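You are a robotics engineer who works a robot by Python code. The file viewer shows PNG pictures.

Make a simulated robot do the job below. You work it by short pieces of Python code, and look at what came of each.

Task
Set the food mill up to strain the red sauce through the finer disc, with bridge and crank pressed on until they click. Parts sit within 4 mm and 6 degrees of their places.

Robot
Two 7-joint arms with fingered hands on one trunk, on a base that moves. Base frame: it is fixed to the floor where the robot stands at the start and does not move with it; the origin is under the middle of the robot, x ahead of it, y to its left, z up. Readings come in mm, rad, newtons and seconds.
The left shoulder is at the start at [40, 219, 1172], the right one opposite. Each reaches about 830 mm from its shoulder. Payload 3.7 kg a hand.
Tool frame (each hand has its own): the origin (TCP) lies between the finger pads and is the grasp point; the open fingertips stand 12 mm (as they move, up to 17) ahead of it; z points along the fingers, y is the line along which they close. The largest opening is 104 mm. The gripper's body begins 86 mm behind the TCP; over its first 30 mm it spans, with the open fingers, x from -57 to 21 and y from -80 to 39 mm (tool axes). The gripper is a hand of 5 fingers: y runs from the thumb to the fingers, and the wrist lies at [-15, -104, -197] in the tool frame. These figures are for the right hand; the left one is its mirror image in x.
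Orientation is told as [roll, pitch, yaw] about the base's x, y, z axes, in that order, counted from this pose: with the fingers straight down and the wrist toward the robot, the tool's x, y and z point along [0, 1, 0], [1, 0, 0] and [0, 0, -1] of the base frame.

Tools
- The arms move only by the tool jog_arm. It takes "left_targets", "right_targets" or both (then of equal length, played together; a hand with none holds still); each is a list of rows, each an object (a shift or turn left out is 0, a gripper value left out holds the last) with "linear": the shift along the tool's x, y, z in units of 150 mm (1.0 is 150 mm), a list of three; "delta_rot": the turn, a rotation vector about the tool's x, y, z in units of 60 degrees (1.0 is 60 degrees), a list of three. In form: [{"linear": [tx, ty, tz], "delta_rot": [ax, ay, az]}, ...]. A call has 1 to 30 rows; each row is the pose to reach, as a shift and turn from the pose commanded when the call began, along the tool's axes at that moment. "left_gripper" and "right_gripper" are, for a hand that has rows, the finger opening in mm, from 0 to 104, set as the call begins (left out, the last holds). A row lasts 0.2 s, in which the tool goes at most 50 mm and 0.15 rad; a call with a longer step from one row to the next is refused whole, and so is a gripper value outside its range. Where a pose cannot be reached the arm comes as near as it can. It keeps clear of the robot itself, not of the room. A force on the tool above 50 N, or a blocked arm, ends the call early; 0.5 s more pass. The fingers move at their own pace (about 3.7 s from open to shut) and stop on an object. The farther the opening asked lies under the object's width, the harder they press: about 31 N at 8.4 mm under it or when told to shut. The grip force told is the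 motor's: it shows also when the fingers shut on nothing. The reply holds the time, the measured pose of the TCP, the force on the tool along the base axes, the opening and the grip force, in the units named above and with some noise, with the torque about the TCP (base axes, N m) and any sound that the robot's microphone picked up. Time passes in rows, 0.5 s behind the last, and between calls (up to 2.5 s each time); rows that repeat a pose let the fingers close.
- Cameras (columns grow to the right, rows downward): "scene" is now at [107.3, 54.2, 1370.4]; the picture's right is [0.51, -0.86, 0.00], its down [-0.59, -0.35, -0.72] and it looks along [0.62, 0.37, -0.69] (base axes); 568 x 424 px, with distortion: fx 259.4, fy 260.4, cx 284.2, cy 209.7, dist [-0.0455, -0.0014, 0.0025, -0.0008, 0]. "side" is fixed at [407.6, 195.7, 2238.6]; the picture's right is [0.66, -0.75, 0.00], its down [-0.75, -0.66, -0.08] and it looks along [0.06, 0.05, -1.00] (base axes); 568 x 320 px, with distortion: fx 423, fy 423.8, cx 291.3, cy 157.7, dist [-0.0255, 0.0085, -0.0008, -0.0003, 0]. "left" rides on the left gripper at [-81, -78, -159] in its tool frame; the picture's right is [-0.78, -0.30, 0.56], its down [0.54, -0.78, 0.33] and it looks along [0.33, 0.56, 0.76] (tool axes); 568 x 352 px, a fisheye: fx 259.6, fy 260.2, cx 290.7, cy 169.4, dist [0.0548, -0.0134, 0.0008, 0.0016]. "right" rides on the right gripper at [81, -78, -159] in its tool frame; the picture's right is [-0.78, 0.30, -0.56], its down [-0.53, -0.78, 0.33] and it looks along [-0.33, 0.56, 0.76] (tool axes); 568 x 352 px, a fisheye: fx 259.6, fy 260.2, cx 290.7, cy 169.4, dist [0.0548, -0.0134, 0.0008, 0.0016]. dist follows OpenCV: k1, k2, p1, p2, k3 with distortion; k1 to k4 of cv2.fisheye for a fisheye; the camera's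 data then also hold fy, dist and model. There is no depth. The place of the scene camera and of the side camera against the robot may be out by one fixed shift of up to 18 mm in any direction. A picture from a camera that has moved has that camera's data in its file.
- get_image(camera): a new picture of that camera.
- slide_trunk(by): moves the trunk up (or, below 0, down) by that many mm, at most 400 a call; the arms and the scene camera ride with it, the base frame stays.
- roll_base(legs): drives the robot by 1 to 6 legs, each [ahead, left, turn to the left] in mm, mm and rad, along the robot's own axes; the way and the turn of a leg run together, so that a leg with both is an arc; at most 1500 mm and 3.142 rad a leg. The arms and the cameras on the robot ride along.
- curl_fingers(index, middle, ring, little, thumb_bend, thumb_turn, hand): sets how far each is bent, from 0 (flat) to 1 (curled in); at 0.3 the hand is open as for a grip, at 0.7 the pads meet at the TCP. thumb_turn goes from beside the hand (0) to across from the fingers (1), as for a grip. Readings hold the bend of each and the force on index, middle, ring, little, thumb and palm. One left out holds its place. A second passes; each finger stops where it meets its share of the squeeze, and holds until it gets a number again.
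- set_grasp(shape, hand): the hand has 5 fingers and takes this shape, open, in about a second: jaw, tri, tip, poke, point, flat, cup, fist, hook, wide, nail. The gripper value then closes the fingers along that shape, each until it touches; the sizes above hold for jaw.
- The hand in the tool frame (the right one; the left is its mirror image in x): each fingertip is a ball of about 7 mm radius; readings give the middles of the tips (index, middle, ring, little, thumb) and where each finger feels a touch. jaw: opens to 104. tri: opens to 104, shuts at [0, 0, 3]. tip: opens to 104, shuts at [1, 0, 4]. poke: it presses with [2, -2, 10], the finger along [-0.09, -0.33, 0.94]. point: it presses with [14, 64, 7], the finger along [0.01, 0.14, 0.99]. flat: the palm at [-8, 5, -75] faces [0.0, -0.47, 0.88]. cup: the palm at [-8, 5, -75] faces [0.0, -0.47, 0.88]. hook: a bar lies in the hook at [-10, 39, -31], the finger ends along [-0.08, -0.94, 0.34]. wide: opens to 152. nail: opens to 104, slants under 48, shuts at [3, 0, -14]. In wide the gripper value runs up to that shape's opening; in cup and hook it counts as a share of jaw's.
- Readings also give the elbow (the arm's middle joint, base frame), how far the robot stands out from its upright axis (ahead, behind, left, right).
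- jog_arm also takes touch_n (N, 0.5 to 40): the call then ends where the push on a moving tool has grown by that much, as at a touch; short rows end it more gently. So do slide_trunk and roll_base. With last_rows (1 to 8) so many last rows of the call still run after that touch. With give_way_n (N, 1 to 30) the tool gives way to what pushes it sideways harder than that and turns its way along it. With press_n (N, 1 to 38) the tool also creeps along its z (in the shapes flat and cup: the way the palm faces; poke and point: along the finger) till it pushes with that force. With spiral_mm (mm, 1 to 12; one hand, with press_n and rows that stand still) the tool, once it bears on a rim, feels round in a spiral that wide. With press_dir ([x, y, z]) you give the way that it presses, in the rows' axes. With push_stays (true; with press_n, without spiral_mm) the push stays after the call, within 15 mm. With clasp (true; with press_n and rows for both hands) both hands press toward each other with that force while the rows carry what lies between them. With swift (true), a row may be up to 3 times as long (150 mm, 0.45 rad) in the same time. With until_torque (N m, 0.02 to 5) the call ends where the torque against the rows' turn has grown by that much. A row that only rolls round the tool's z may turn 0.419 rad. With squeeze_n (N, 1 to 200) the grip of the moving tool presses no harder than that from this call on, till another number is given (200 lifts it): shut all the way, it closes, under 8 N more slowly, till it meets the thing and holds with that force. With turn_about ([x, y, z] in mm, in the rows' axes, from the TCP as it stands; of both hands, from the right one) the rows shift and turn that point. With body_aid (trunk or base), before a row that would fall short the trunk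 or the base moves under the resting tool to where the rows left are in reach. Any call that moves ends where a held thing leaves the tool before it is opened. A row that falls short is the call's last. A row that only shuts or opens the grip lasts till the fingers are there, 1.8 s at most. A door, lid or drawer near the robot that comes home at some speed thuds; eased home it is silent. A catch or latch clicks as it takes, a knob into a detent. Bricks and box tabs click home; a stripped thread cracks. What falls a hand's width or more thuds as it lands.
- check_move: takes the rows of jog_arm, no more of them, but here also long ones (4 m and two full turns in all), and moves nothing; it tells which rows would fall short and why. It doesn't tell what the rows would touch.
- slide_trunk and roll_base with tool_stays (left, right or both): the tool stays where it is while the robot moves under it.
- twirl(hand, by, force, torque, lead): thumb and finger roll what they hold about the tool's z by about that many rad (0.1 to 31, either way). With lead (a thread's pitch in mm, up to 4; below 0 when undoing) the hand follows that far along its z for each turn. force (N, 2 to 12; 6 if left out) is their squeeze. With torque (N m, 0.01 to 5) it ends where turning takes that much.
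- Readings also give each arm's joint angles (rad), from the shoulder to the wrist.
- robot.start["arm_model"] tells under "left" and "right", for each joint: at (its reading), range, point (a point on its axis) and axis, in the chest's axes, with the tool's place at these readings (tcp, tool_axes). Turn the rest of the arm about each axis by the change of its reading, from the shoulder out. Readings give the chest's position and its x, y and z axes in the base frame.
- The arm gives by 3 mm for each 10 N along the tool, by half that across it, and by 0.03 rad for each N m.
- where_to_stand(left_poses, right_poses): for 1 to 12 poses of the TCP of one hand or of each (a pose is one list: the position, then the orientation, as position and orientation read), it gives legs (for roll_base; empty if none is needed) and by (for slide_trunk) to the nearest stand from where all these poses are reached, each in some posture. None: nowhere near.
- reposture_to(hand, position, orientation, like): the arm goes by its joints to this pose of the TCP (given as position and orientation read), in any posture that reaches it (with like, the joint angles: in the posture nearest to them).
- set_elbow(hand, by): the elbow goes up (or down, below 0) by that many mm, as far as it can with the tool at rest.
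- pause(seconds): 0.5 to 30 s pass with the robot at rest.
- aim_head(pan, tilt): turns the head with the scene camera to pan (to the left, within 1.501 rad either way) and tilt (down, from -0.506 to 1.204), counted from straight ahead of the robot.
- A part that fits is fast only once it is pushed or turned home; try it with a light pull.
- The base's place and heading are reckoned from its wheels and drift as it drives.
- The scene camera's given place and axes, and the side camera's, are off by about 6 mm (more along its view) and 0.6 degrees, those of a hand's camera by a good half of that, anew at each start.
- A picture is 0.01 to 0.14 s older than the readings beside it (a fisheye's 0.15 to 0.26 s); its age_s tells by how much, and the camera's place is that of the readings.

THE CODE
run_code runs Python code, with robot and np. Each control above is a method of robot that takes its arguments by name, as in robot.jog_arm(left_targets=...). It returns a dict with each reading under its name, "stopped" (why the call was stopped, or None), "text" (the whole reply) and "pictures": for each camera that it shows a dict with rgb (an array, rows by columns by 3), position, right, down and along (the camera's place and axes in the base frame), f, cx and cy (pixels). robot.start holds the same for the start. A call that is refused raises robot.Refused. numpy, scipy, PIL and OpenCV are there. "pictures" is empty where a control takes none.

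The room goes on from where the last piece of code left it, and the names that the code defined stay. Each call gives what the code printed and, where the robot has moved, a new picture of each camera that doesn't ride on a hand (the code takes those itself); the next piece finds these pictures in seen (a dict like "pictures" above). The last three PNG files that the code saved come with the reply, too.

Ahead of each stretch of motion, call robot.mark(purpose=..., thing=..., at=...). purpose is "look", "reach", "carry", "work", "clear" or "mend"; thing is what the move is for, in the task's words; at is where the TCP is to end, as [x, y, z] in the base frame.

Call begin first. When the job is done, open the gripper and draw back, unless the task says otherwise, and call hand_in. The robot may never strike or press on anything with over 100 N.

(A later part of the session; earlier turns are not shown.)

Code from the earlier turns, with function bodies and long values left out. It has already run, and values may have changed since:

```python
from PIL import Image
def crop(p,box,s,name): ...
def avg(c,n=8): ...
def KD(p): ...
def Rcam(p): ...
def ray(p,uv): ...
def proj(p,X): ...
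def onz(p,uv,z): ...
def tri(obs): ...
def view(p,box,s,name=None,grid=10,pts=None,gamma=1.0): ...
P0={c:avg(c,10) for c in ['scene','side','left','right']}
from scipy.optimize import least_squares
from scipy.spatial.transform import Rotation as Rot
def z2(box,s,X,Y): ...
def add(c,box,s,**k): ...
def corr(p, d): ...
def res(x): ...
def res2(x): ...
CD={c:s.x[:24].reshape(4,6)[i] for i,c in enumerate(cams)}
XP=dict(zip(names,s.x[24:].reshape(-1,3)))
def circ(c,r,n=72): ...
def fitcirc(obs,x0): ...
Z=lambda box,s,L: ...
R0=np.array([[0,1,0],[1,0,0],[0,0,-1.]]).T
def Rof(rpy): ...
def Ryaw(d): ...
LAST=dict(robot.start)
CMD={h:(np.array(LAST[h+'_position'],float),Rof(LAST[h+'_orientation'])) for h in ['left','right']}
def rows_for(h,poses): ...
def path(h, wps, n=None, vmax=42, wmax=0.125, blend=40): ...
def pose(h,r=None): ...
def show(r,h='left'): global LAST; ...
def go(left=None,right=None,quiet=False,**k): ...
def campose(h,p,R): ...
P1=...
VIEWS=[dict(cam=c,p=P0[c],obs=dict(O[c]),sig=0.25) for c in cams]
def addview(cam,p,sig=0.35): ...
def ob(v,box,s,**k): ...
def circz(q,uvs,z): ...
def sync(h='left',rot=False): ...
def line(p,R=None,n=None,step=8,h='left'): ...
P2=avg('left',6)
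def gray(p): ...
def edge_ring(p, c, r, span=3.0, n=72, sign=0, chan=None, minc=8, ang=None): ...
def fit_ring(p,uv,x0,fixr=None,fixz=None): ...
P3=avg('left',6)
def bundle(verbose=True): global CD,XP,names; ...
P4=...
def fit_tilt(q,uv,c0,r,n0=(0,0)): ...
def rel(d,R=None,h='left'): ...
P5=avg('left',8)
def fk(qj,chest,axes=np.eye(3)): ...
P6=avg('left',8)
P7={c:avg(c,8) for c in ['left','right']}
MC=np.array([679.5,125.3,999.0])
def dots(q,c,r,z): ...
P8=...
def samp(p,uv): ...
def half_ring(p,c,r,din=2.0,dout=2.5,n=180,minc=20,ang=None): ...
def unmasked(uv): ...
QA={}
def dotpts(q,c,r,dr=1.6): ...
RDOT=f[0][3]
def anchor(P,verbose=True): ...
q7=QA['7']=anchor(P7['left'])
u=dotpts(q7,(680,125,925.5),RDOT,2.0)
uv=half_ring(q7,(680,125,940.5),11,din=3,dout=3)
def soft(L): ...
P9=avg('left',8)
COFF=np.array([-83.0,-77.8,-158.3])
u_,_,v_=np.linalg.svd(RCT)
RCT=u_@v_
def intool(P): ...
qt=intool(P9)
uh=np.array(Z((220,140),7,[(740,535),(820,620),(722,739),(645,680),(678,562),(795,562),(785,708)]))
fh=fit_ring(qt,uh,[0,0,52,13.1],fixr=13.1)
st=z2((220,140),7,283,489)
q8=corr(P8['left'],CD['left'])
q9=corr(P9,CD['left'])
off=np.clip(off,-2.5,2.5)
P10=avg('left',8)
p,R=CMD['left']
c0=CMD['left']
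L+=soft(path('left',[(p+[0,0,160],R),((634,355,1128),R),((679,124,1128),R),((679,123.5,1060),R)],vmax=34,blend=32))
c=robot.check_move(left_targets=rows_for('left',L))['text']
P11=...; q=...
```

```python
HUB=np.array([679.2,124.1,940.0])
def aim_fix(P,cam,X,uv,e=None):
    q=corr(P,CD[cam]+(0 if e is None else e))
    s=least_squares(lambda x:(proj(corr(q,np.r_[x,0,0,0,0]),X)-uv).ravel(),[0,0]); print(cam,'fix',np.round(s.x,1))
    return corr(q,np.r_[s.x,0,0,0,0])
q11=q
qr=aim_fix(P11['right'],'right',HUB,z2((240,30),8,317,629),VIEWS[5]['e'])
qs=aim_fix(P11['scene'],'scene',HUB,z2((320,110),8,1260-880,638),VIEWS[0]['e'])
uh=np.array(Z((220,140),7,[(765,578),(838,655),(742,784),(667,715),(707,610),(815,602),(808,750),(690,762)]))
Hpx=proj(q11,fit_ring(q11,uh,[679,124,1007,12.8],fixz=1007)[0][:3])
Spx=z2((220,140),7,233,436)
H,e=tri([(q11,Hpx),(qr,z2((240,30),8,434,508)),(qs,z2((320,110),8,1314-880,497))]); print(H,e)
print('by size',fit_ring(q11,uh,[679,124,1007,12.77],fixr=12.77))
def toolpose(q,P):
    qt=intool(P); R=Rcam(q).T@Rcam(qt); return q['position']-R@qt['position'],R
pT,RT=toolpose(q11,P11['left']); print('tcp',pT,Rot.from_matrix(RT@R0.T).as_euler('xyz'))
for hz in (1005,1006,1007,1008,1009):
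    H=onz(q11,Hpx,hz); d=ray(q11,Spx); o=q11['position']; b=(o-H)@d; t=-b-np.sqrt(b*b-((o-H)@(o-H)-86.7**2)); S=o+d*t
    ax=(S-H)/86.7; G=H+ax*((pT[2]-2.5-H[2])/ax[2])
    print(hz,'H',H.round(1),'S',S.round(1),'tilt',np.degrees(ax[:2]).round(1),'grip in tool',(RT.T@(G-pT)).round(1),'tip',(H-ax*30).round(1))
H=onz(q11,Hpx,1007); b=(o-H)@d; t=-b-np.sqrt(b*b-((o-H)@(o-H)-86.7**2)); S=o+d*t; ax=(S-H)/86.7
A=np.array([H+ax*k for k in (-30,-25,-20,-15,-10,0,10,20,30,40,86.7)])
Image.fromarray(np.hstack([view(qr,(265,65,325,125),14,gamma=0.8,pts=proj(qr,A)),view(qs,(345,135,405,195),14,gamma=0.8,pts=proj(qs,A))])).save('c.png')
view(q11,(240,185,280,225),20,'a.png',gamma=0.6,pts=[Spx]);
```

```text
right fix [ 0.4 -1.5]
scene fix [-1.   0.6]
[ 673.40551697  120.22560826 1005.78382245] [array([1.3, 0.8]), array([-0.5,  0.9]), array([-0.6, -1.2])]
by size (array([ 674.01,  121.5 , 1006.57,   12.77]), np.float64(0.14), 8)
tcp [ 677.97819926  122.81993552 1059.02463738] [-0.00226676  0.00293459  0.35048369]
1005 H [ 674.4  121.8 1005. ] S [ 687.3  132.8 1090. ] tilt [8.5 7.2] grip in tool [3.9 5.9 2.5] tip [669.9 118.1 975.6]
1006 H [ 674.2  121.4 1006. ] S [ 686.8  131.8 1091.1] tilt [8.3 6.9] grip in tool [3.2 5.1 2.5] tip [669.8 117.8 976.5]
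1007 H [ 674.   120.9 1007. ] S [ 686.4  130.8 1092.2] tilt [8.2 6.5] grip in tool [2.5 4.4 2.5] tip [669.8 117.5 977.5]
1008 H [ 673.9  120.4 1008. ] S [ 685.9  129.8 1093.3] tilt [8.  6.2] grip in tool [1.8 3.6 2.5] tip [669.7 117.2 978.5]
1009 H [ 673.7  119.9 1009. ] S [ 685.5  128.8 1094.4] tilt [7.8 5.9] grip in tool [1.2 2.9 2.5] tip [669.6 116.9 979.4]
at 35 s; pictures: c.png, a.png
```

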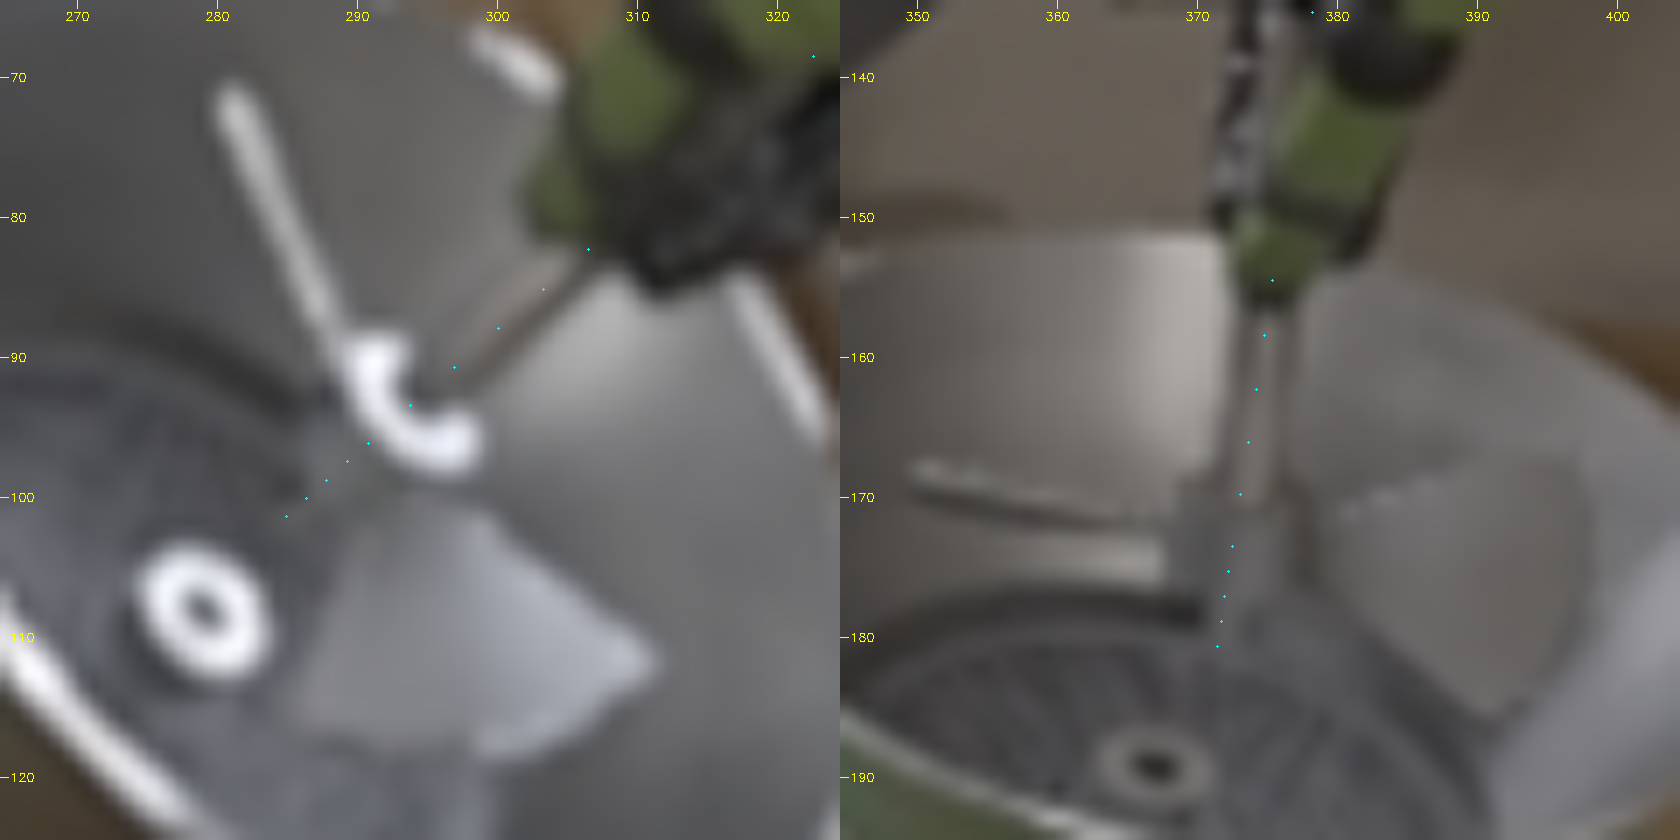

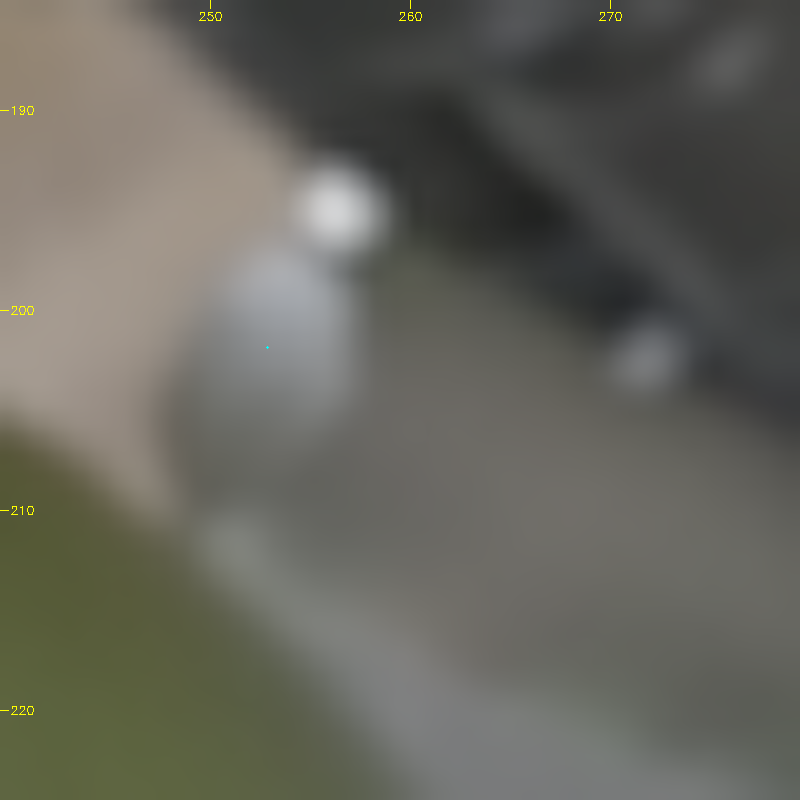

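```python
def paddle_from(q,Hpx,Spx,hz):
    H=onz(q,Hpx,hz); d=ray(q,Spx); o=q['position']; b=(o-H)@d; t=-b-np.sqrt(b*b-((o-H)@(o-H)-86.7**2)); S=o+d*t
    return H,(S-H)/86.7
H,ax=paddle_from(q11,Hpx,np.array([252.5,202.6]),1007.3); print(H,np.degrees(ax[:2]))
def align(ax):
    v=np.cross(ax,[0,0,1.]); return Rot.from_rotvec(v/np.linalg.norm(v)*np.arcsin(np.linalg.norm(v))).as_matrix()
dR=align(ax); Ht=np.array([679.2,124.1,981]); pn=Ht+dR@(pT-H)
tgt=(CMD['left'][0]+pn-pT,dR@CMD['left'][1]); print(tgt[0])
r=go(soft(path('left',[tgt],n=5)))
P12={c:avg(c,10) for c in ['left','right','scene']}
q12=anchor(P12['left'])
view(q12,(220,140,420,320),7,'a.png',pts=list(proj(q12,circ(HUB,11.2,24)))+list(uh)+[[252.5,202.6]],gamma=0.8)
Image.fromarray(np.hstack([view(P12['right'],(255,70,315,130),14,gamma=0.8),view(P12['scene'],(340,140,400,200),14,gamma=0.8)])).save('c.png')
```

```text
[ 673.98841539  120.74670791 1007.3       ] [7.79919826 6.60534434]
[ 677.11707835  120.84476978 1033.65252309]
time: 37.1
left_position: [676.5, 119.9, 1033.6]
left_orientation: [0.064, -0.167, 0.347]
left_ft_force: [0.0, -0.2, -0.4]
left_torque: [0.0, 0.04, 0.01]
left_finger_gap: 0.4
left_finger_force: 13.9
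left_shape: tri
left_bend: [0.71, 0.72, 1.0, 1.0, 0.72, 1.0]
left_finger forces: [29.9, 29.4, 0.0, 0.0, 0.0, 0.0]
left_fingertips: [[-9.6, 3.7, 3.8], [9.4, 0.7, 2.2], [25.0, -3.9, -66.0], [36.8, -5.6, -70.4], [-2.1, 0.0, -0.9]]
left_touch: [[-6.5, 7.3, -2.0], [3.8, 14.8, -7.1], -, -, -]
left_joint angles: [1.258, 0.152, -0.826, 1.21, 0.222, -1.653, 0.892]
left_elbow: [347.0, 253.1, 1087.5]
left joints allow a turn about the tool's z of: [1.745, -0.873]
chest position: [3.8, -1.8, 1172.8]
anchor shift [ 0.3  0.8 -0.8] 82 (np.float64(0.08), 92)
at 37 s; pictures: scene, side, a.png, c.png
```

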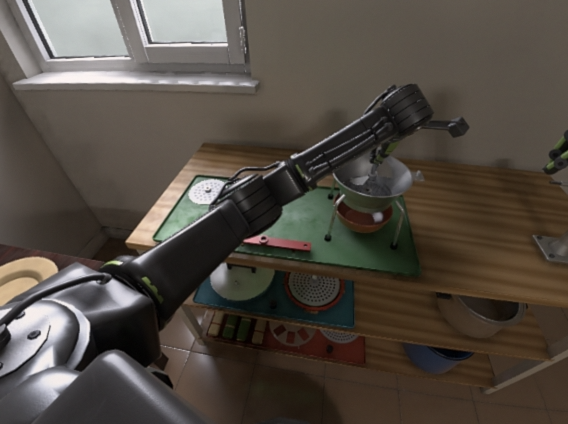

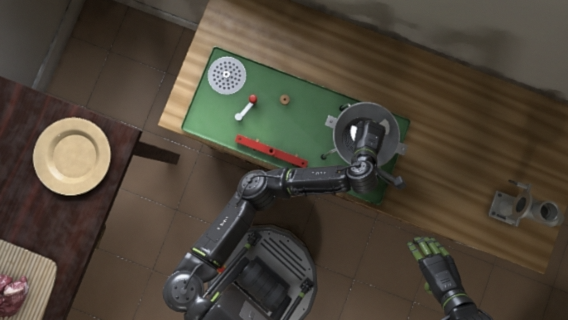

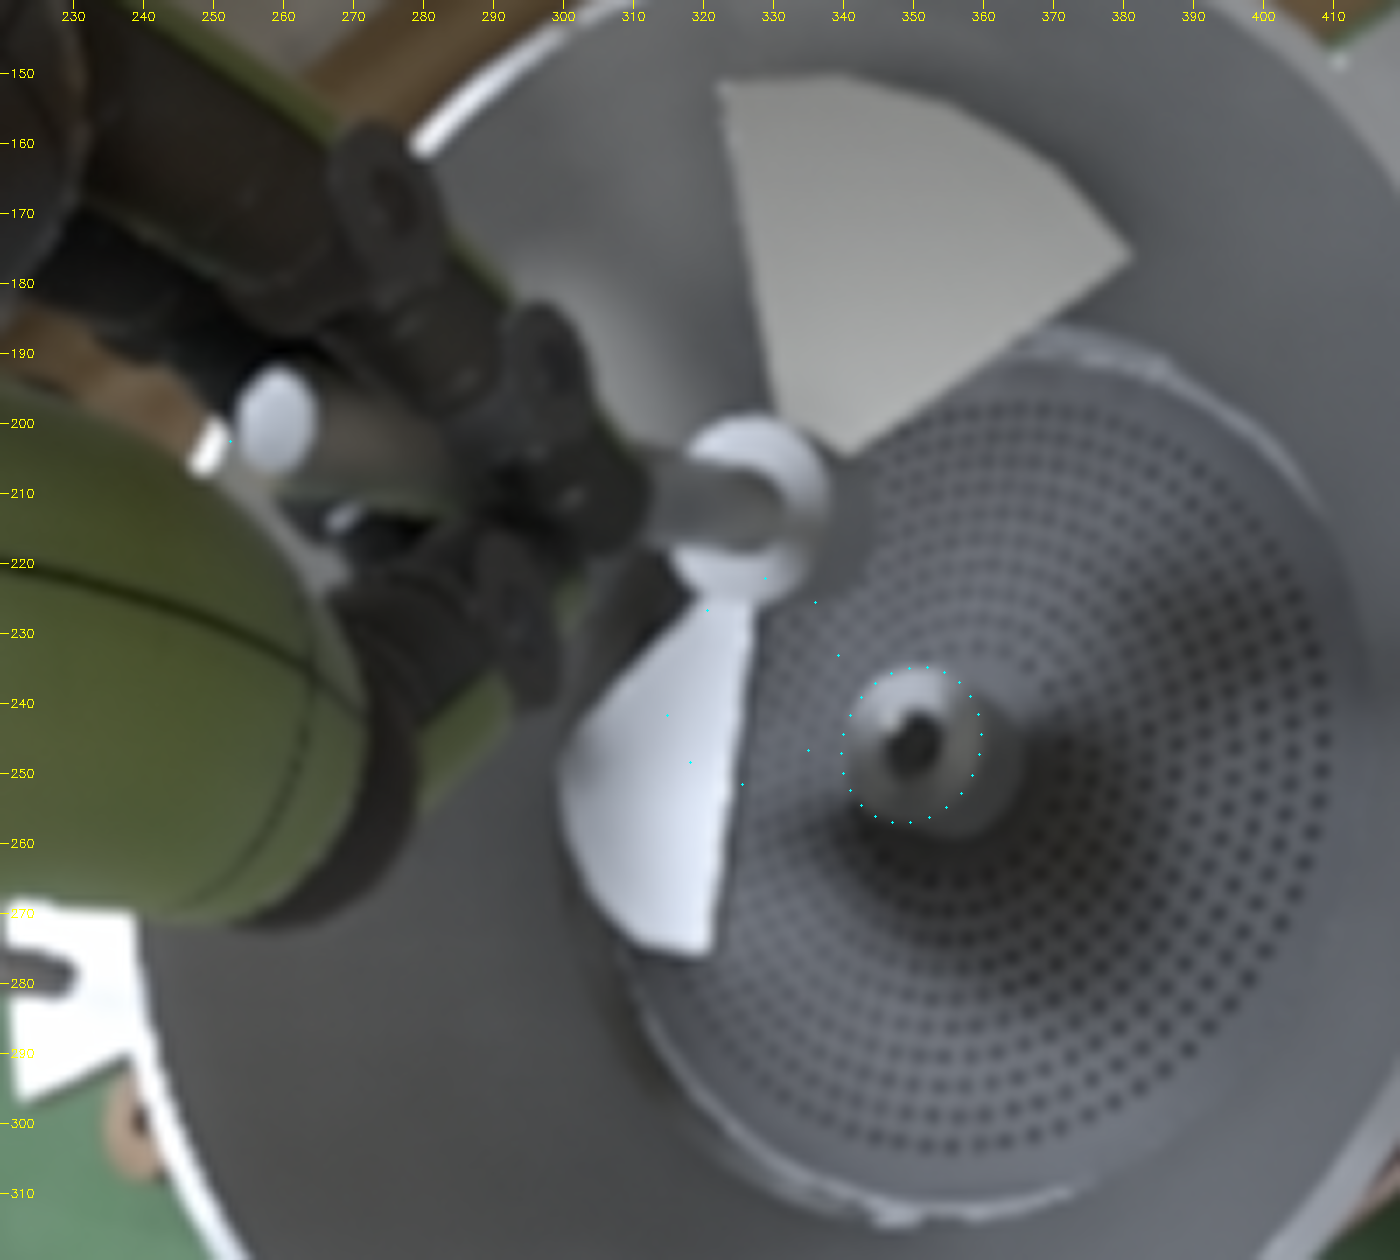

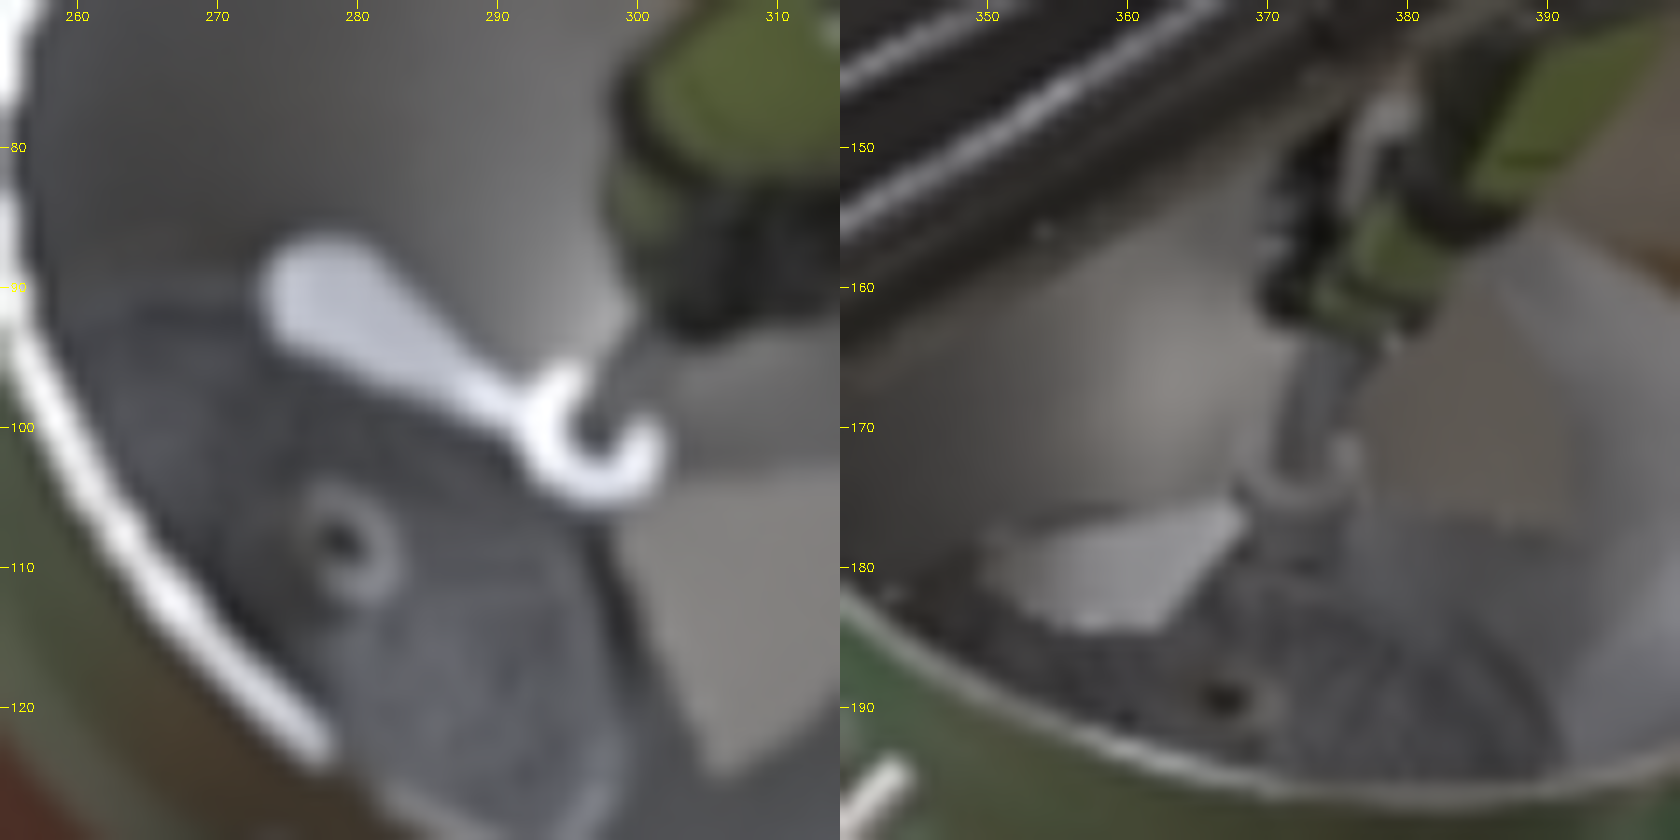

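```python
P13={c:avg(c,10) for c in ['left','right','scene']}
print(np.abs(P13['left']['f64']-P12['left']['f64']).mean(),P13['left']['position'],P12['left']['position'])
q13=anchor(P13['left'])
view(q13,(220,120,440,320),7,'a.png',gamma=0.8)
Image.fromarray(np.hstack([view(P13['right'],(250,55,340,145),10,gamma=0.8),view(P13['scene'],(330,125,420,215),10,gamma=0.8)])).save('c.png')
qr=aim_fix(P12['right'],'right',HUB,z2((255,70),14,342,540),VIEWS[5]['e'])
qs=aim_fix(P12['scene'],'scene',HUB,z2((340,140),14,1224-840,699),VIEWS[0]['e'])
Hpx=z2((220,140),7,749,511); Spx=z2((220,140),7,277,420)
print(tri([(q12,Hpx),(qr,z2((255,70),14,593,433)),(qs,z2((340,140),14,1296-840,460))]))
print(tri([(q12,Spx),(qs,z2((340,140),14,1388-840,105))]))
pT,RT=toolpose(q12,P12['left'])
for hz in (978,980,982,984,986):
    H,ax=paddle_from(q12,Hpx,Spx,hz); print(hz,H.round(1),np.degrees(ax[:2]).round(1),[(RT.T@(H+ax*k-pT)).round(1) for k in (0,55,86.7)])
```

```text
0.3154757855847205 [ 611.9   -2.  1171. ] [ 611.9   -2.  1171. ]
anchor shift [ 0.3  0.8 -0.8] 83 (np.float64(0.08), 92)
right fix [ 0.9 -1.4]
scene fix [-0.8  0.2]
(array([701.67918751, 125.43953011, 981.28335848]), [array([-0.5, -0.3]), array([-0.2,  0.1]), array([ 0.1, -0. ])])
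(array([ 682.58630682,  122.21166275, 1065.49748231]), [array([-1.5, -0.9]), array([0.1, 0.5])])
978 [702.8 127.  978. ] [-12.7  -1.9] [array([-6.7, 17.7, 57.7]), array([-0.8, 14.5,  3.1]), array([  2.7,  12.7, -28.3])]
980 [701.9 125.7 980. ] [-12.9  -2.5] [array([-7.5, 16.7, 55.5]), array([-2. , 13.2,  0.9]), array([  1.1,  11.1, -30.6])]
982 [701.  124.4 982. ] [-13.1  -3. ] [array([-8.3, 15.8, 53.3]), array([-3.3, 11.8, -1.4]), array([ -0.4,   9.6, -32.9])]
984 [700.1 123.1 984. ] [-13.3  -3.6] [array([-9.1, 14.8, 51. ]), array([-4.5, 10.5, -3.6]), array([ -1.9,   8.1, -35.1])]
986 [699.2 121.7 986. ] [-13.5  -4.2] [array([-9.9, 13.9, 48.8]), array([-5.8,  9.2, -5.9]), array([ -3.4,   6.5, -37.4])]
at 37 s; pictures: a.png, c.png
```

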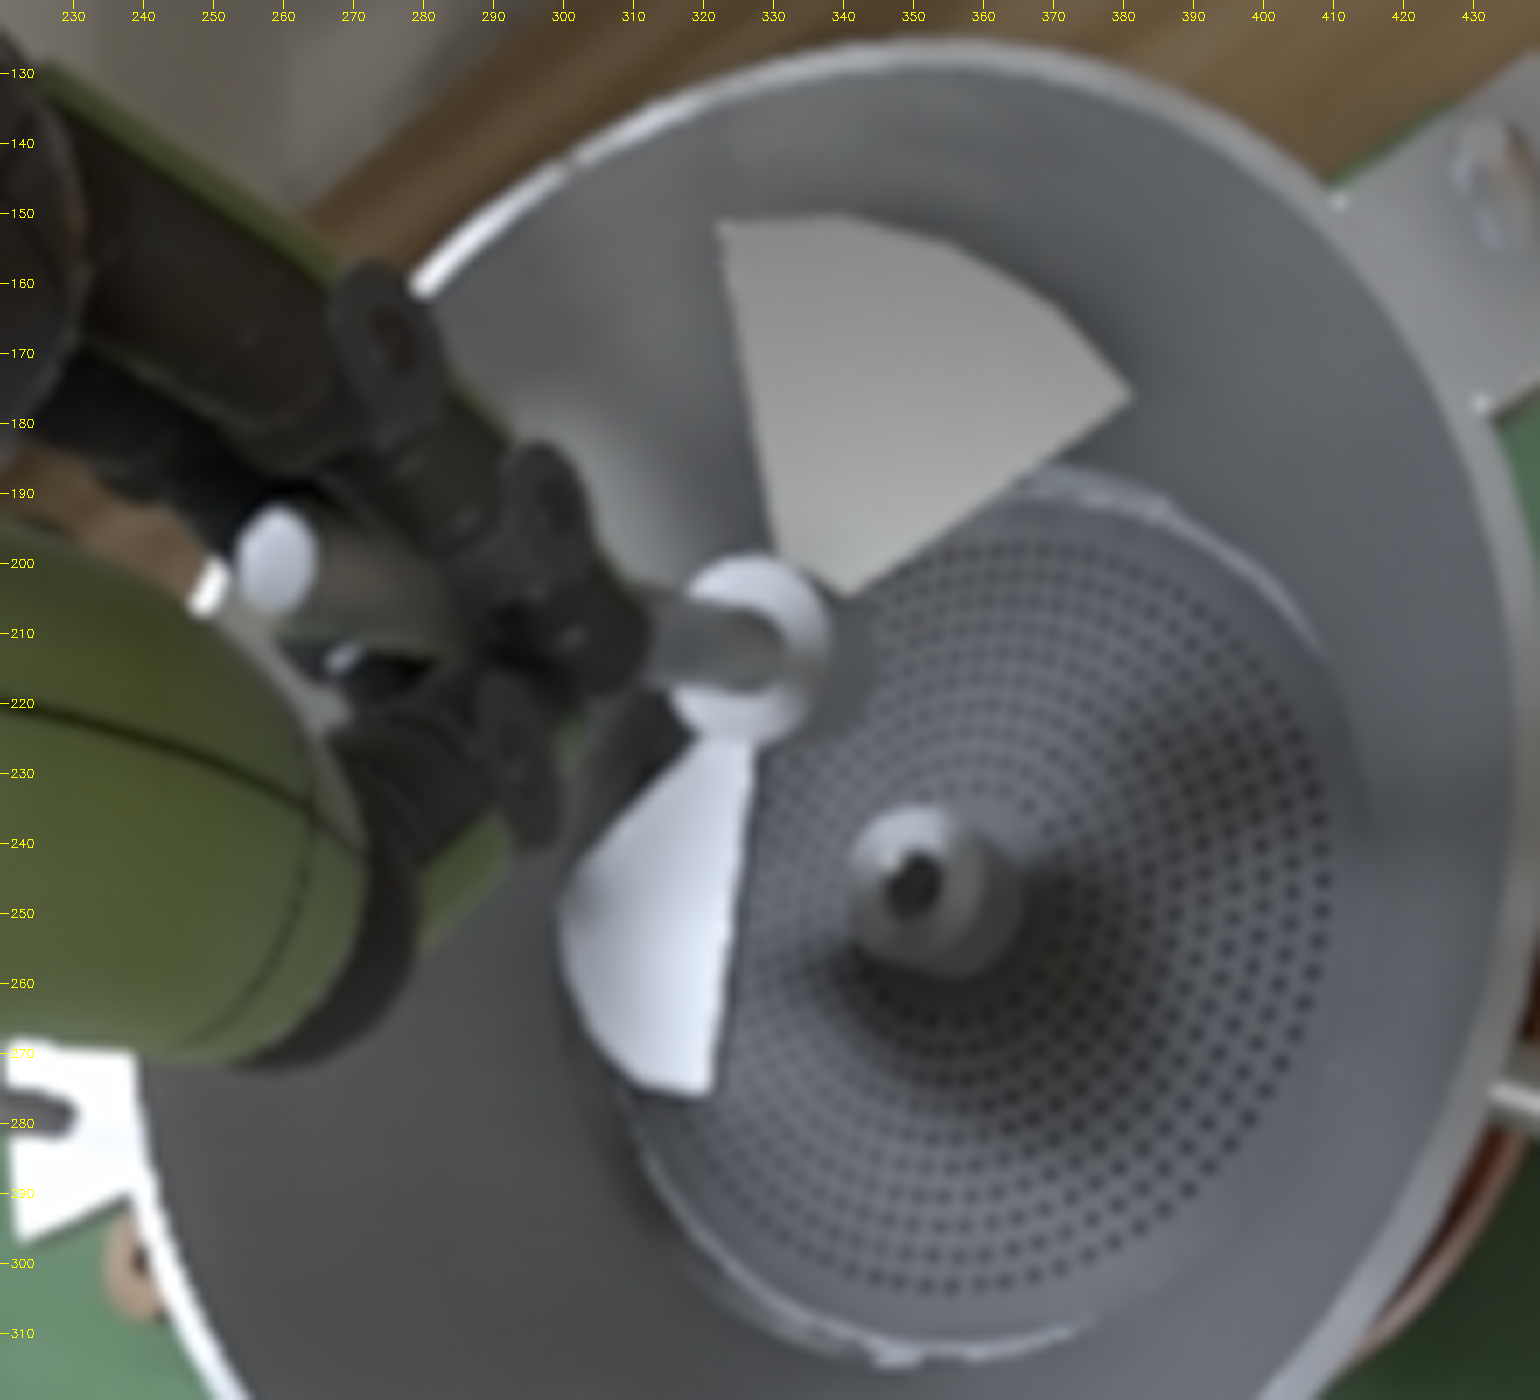

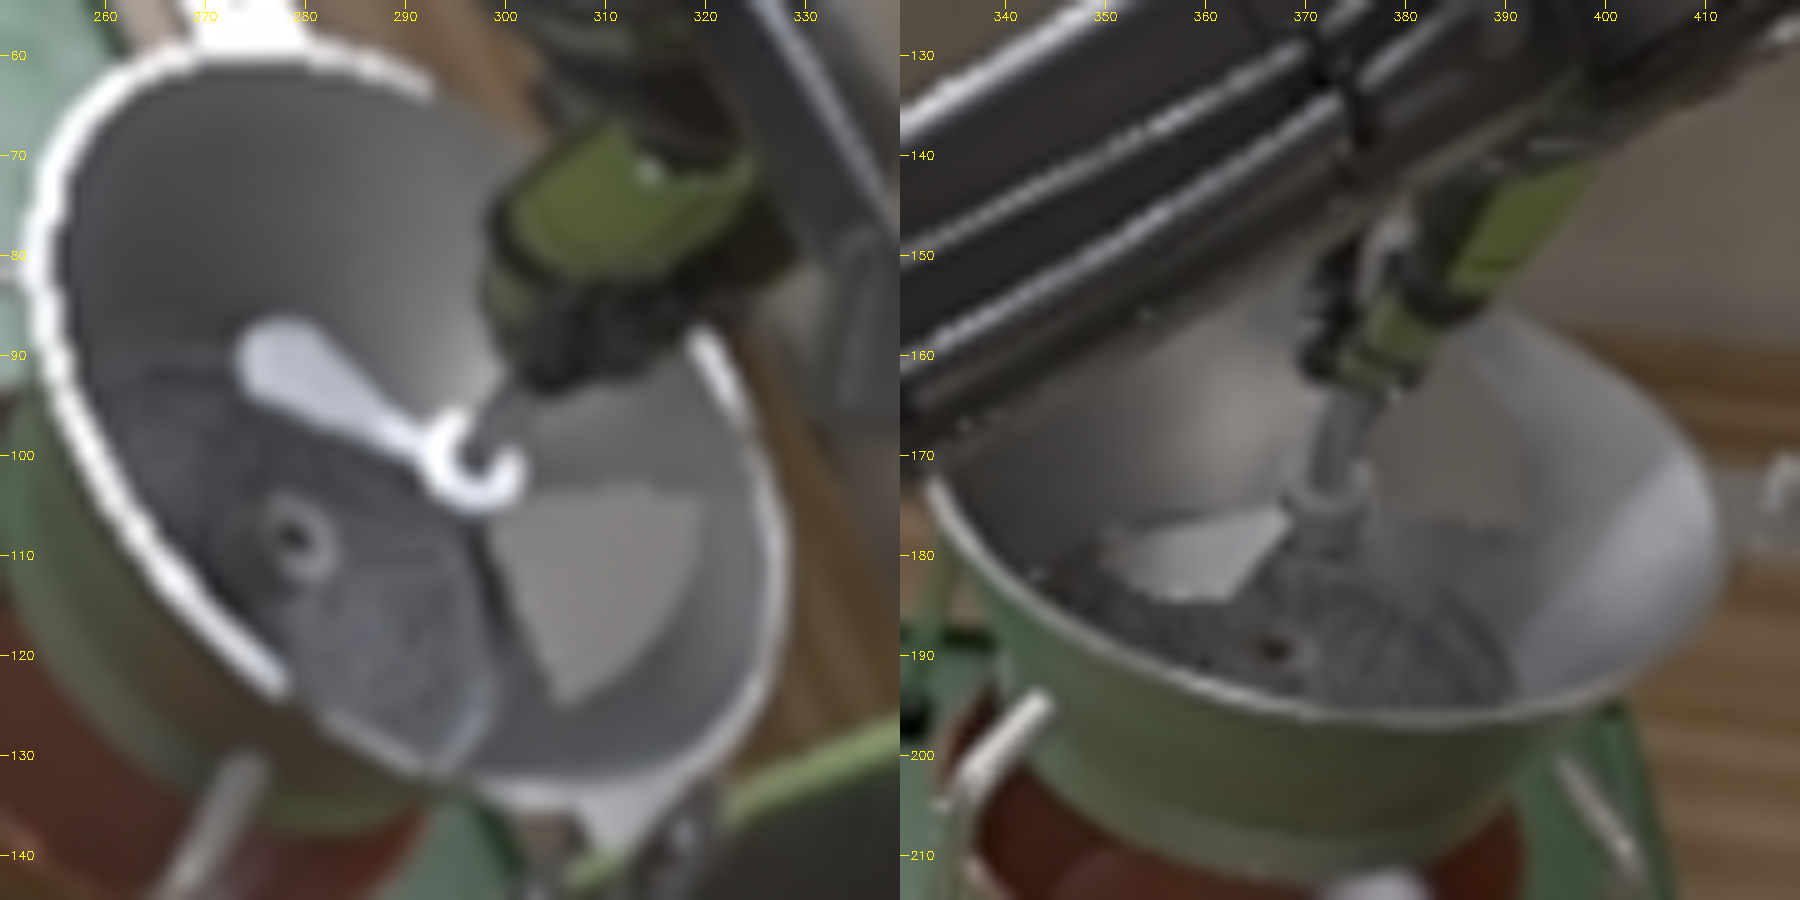

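```python
robot.mark(purpose='mend',thing='paddle of the food mill',at=[668,124,1030])
H,ax=paddle_from(q12,Hpx,Spx,981)
dR=align(ax); Ht=np.array([679.2,124.1,978]); pn=Ht+dR@(pT-H)
tgt=(CMD['left'][0]+pn-pT,dR@CMD['left'][1]); print(tgt[0])
r=go(soft(path('left',[tgt],n=4)))
P14={c:avg(c,10) for c in ['left','right','scene']}
q14=anchor(P14['left'])
view(q14,(220,140,420,320),7,'a.png',pts=list(proj(q14,circ(HUB,11.2,24)))+[Hpx,Spx],gamma=0.8)
Image.fromarray(np.hstack([view(P14['right'],(255,70,315,130),14,gamma=0.8),view(P14['scene'],(340,140,400,200),14,gamma=0.8)])).save('c.png')
```

```text
[ 667.21718242  122.52394088 1035.13204375]
time: 38.3
left_position: [666.7, 122.4, 1037.1]
left_orientation: [0.098, 0.062, 0.346]
left_ft_force: [-0.2, -0.2, -1.9]
left_torque: [0.01, 0.05, 0.0]
left_finger_gap: 0.5
left_finger_force: 13.9
left_shape: tri
left_bend: [0.71, 0.72, 1.0, 1.0, 0.72, 1.0]
left_finger forces: [3.5, 8.1, 0.0, 0.1, 0.0, 0.0]
left_fingertips: [[-9.6, 3.7, 3.8], [10.0, 0.3, 2.1], [25.0, -3.9, -66.0], [36.8, -5.6, -70.4], [-0.9, 0.3, -0.5]]
left_touch: [[-5.5, 12.4, -10.4], [3.8, 13.5, -6.8], -, -, -]
left_joint angles: [1.356, 0.084, -0.759, 0.981, 0.349, -1.735, 0.768]
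left_elbow: [354.3, 235.9, 1119.2]
left joints allow a turn about the tool's z of: [1.396, -0.698]
chest position: [3.9, -1.9, 1172.8]
anchor shift [ 2.1 -0.2  0.6] 66 (np.float64(0.15), 105)
at 38 s; pictures: scene, side, a.png, c.png
```

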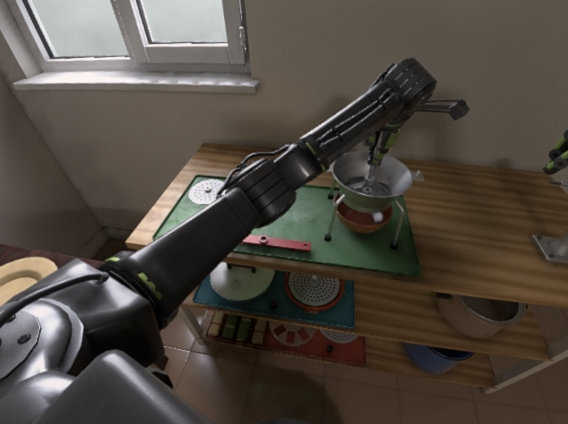

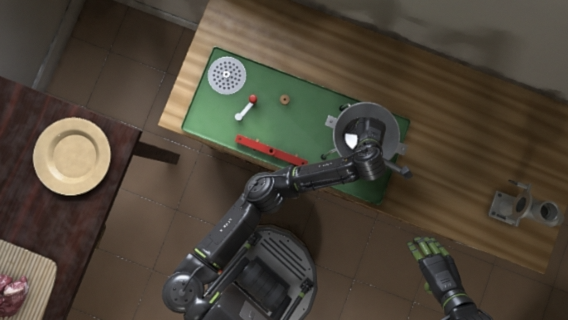

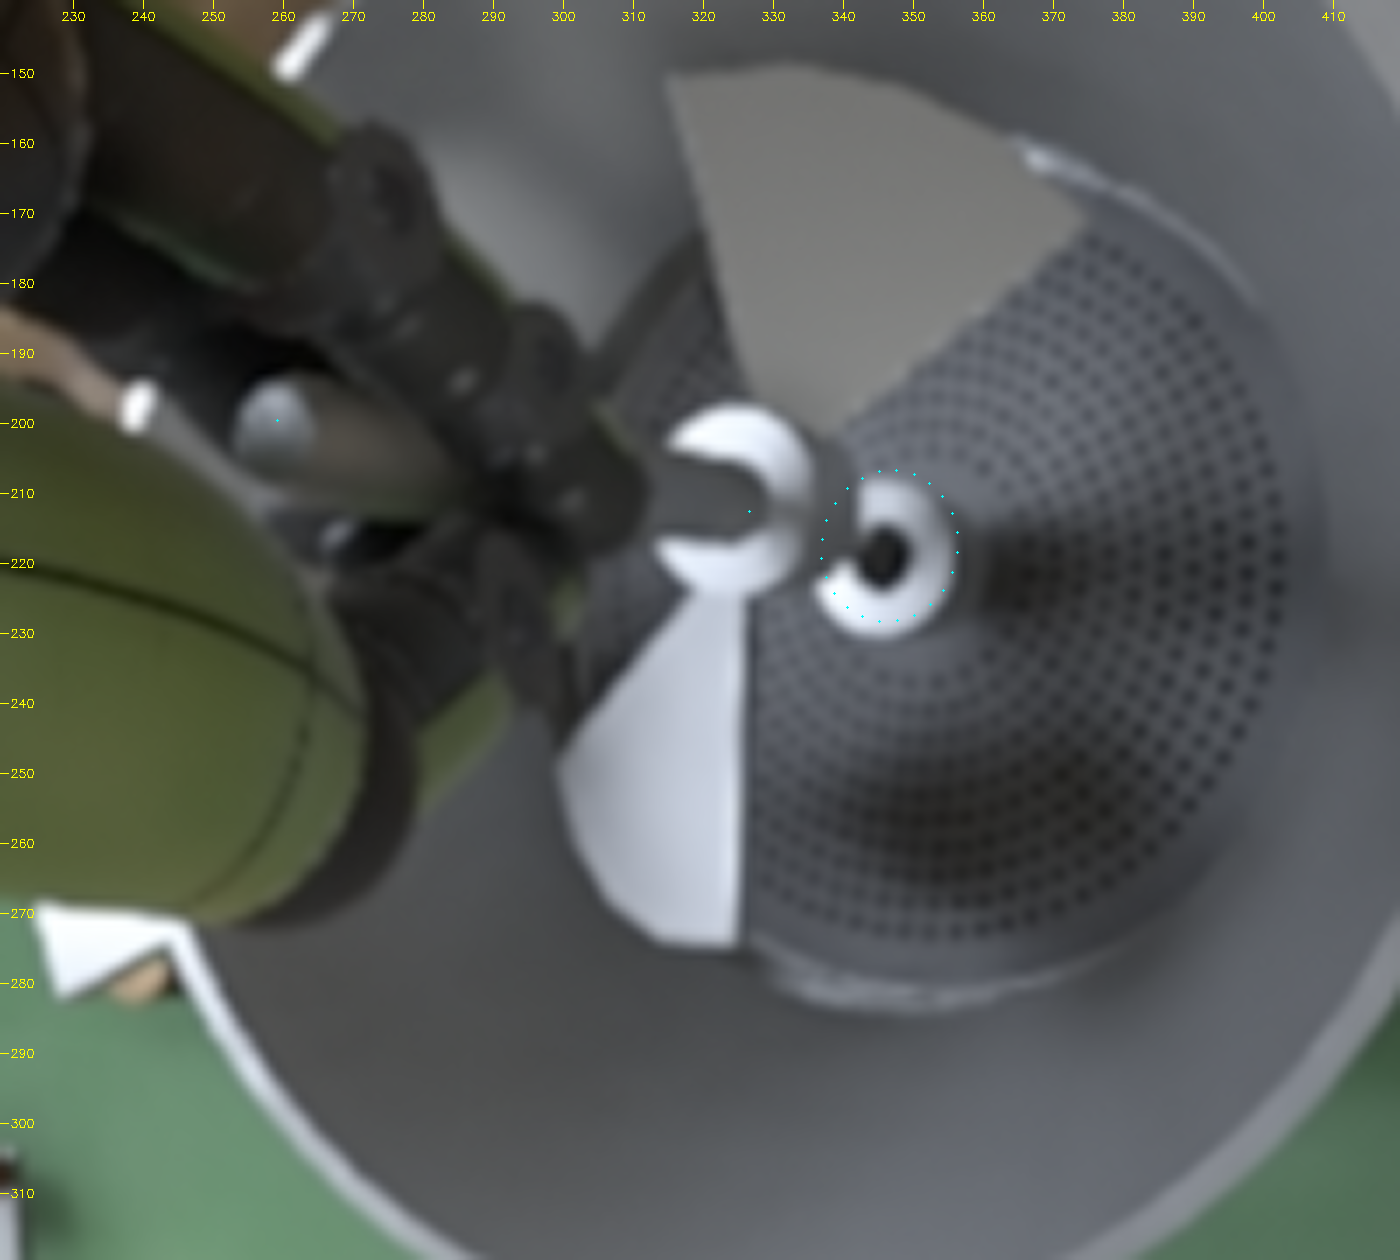

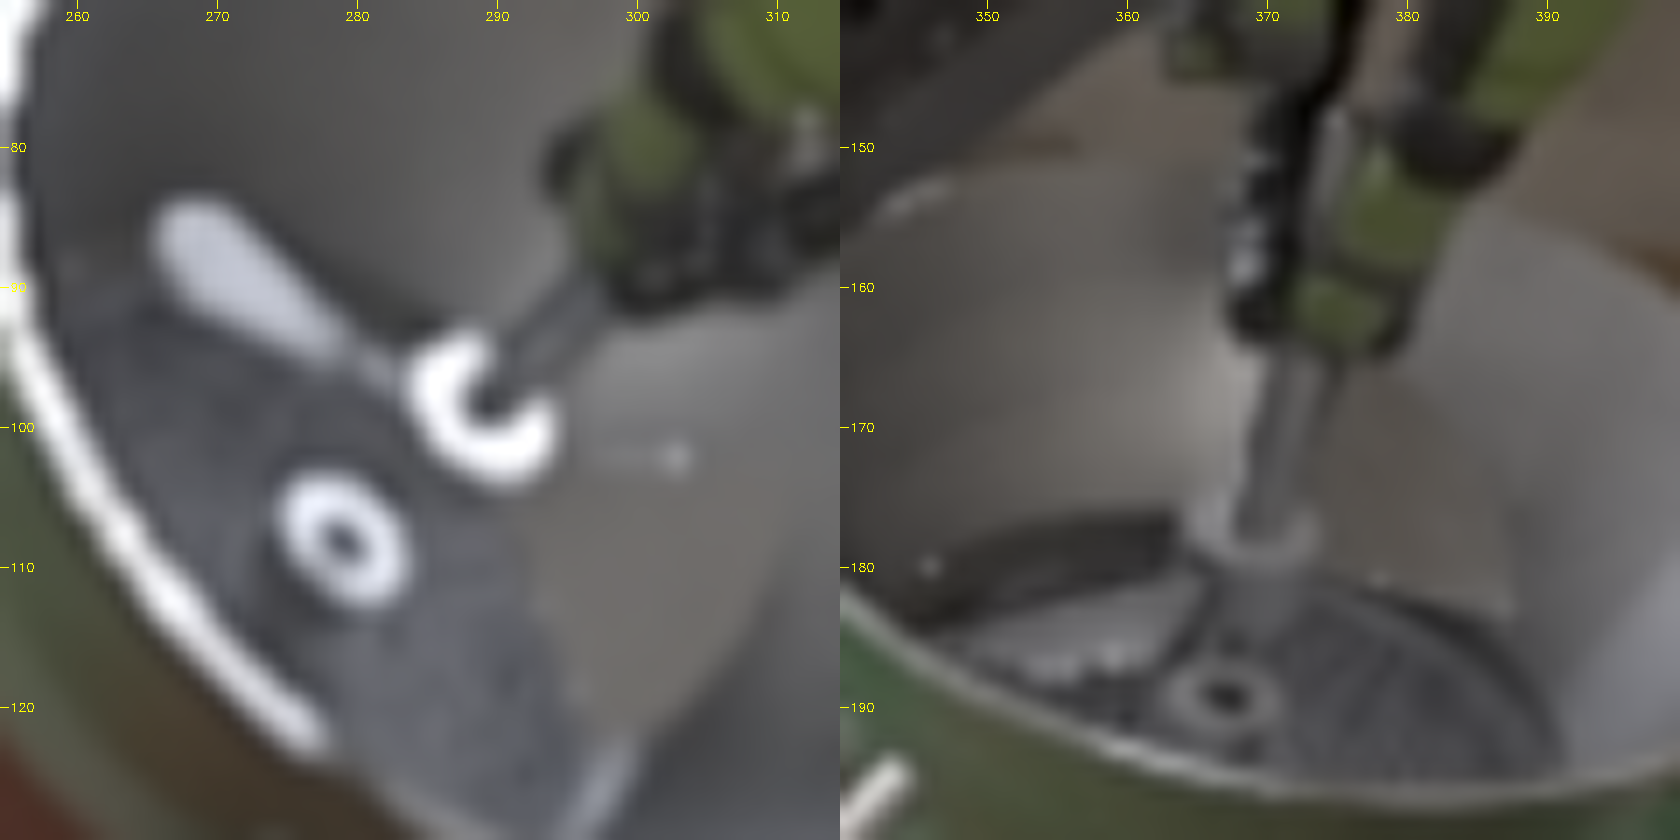

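```python
print('prev pT',pT)
uh14=np.array(Z((220,140),7,[(735,402),(815,490),(725,600),(654,545),(667,443),(790,428),(790,565)]))
qt=intool(P14['left'])
f=fit_ring(qt,uh14,[-7,16,54,12.7],fixz=54); print(f); Hpx=proj(qt,f[0][:3]); Spx=z2((220,140),7,273,431)
qr=aim_fix(P14['right'],'right',HUB,z2((255,70),14,343,540),VIEWS[5]['e'])
qs=aim_fix(P14['scene'],'scene',HUB,z2((340,140),14,1225-840,697),VIEWS[0]['e'])
def anchor6(q):
    uo=q['uo']; ud=dotpts(q,(679.3,124.2,925.6),RDOT,2.3)
    def f(x):
        qq=corr(q,x); a=onz(qq,uo,999); b=onz(qq,ud,925.6)
        return np.r_[np.hypot(*(a-MC)[:,:2].T)-100.3,np.hypot(b[:,0]-679.3,b[:,1]-124.2)-RDOT,x[3:]*10]
    s=least_squares(f,np.zeros(6),loss='cauchy',f_scale=0.3,x_scale=[1,1,1,.005,.005,.005]); print('6dof',s.x.round(4),np.median(np.abs(s.fun)).round(2),len(ud))
    return corr(q,s.x)
q14b=anchor6(q14)
print('picture-time tcp',toolpose(q14b,P14['left'])[0],'reading-time',toolpose(corr(P14['left'],CD['left']),P14['left'])[0])
Hw,e=tri([(q14b,Hpx),(qr,z2((255,70),14,483,408))]); print(Hw,e,proj(qs,Hw),z2((340,140),14,1259-840,528))
pP,RP=toolpose(q14b,P14['left']); print('H in tool',RP.T@(Hw-pP))
qn=corr(P14['left'],CD['left']); pN,RN=toolpose(qn,P14['left'])
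for hz in (977,978,979,980,981,982):
    H,ax=paddle_from(qn,Hpx,Spx,hz); print(hz,H.round(1),np.degrees(ax[:2]).round(1),'tip',(H-ax*29).round(1),[(RN.T@(H+ax*k-pN)).round(1) for k in (0,62,86.7)],proj(qs,H).round(1))
print(fk(LAST['left_joint angles'],LAST['chest position'],LAST['chest axes'])[0],fk([1.258, 0.152, -0.826, 1.21, 0.222, -1.653, 0.892],[3.8, -1.8, 1172.8],LAST['chest axes'])[0],fk([1.363, 0.117, -0.728, 1.031, 0.361, -1.686, 0.808],[3.9, -1.7, 1172.8],LAST['chest axes'])[0])
```

```text
prev pT [ 676.45747911  120.72275859 1032.37624489]
(array([-5.67, 18.72, 54.  , 12.71]), np.float64(0.04), 7)
right fix [ 0.8 -1.5]
scene fix [-1.1  0.5]
6dof [ 0.2111 -2.3686  0.3444 -0.0089 -0.0008  0.0014] 0.21 43
picture-time tcp [ 668.44073507  121.5566447  1037.95475526] reading-time [ 665.61281864  121.95245697 1037.18042206]
[683.57973522 129.27263394 976.8496848 ] [array([ 0.4, -0.2]), array([-0. , -0.2])] [368.45432305 176.71255962] [369.46428571 177.25      ]
H in tool [-4.11412944 21.17199507 59.64374246]
977 [680.9 129.5 977. ] [-1.5 -0.8] tip [681.7 129.9 948. ] [array([-3.9, 20.8, 58.9]), array([ 2. , 15. , -2.6]), array([  4.3,  12.7, -27.1])] [368.1 177.2]
978 [680.7 128.9 978. ] [-1.6 -1. ] tip [681.5 129.5 949. ] [array([-4.3, 20.4, 57.8]), array([ 1.4, 14.4, -3.6]), array([  3.6,  12. , -28.1])] [368.3 177. ]
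979 [680.5 128.4 979. ] [-1.7 -1.3] tip [681.4 129.  950. ] [array([-4.6, 20. , 56.8]), array([ 0.8, 13.8, -4.6]), array([  2.9,  11.3, -29.1])] [368.6 176.7]
980 [680.3 127.8 980. ] [-1.7 -1.5] tip [681.2 128.6 951. ] [array([-5. , 19.5, 55.8]), array([ 0.2, 13.2, -5.6]), array([  2.2,  10.7, -30.1])] [368.9 176.5]
981 [680.1 127.2 981. ] [-1.8 -1.8] tip [681.1 128.2 952. ] [array([-5.4, 19.1, 54.8]), array([-0.4, 12.6, -6.7]), array([  1.5,  10. , -31.1])] [369.2 176.3]
982 [679.9 126.7 982. ] [-1.9 -2.1] tip [680.9 127.7 953. ] [array([-5.7, 18.6, 53.8]), array([-1. , 12. , -7.7]), array([  0.8,   9.3, -32.2])] [369.4 176.1]
[ 664.64092984  118.71456153 1039.01409422] [ 674.61057988  116.24863524 1036.56040025] [ 677.07261484  120.89767461 1062.44872507]
at 38 s; pictures: none, as the robot has not moved
```

```python
robot.mark(purpose='carry',thing='paddle of the food mill',at=[666,120,1013])
H,ax=paddle_from(qn,Hpx,Spx,981); H=H+[0.6,-0.2,-1]; pT=pN+[0.6,-0.2,-1]
dR=align(ax); Ht=np.array([679.2,124.1,975]); pn=Ht+dR@(pT-H)
tgt=(CMD['left'][0]+pn-pT,dR@CMD['left'][1]); print(tgt[0])
r=go(soft(line(*tgt,n=2)))
P15={c:avg(c,10) for c in ['left','right','scene']}
q15=anchor(P15['left'])
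view(q15,(235,160,385,280),10,'a.png',pts=list(proj(q15,circ(HUB,11.2,24)))+[Hpx,Spx]+list(uh14),gamma=0.8)
Image.fromarray(np.hstack([view(P15['right'],(255,70,315,130),14,gamma=0.8),view(P15['scene'],(340,140,400,200),14,gamma=0.8)])).save('c.png')
```

```text
[ 667.45199185  121.35414286 1030.7011435 ]
time: 39.0
left_position: [666.5, 121.3, 1030.4]
left_orientation: [0.076, 0.1, 0.344]
left_ft_force: [0.5, -0.8, -0.7]
left_torque: [-0.03, 0.02, -0.01]
left_finger_gap: 0.5
left_finger_force: 13.2
left_shape: tri
left_bend: [0.71, 0.72, 1.0, 1.0, 0.72, 1.0]
left_finger forces: [3.6, 8.2, 0.0, 0.0, 0.0, 0.0]
left_fingertips: [[-9.6, 3.7, 3.8], [10.0, 0.3, 2.1], [25.0, -3.9, -66.0], [36.8, -5.6, -70.4], [-0.9, 0.3, -0.5]]
left_touch: [[-6.0, 11.6, -9.7], [5.4, 13.5, -8.0], -, -, -]
left_joint angles: [1.36, 0.075, -0.74, 0.937, 0.372, -1.719, 0.756]
left_elbow: [349.8, 230.0, 1120.6]
left joints allow a turn about the tool's z of: [1.222, -0.524]
chest position: [4.0, -1.8, 1172.8]
anchor shift [0.5 0.3 1.1] 104 (np.float64(0.11), 112)
at 39 s; pictures: scene, side, a.png, c.png
```

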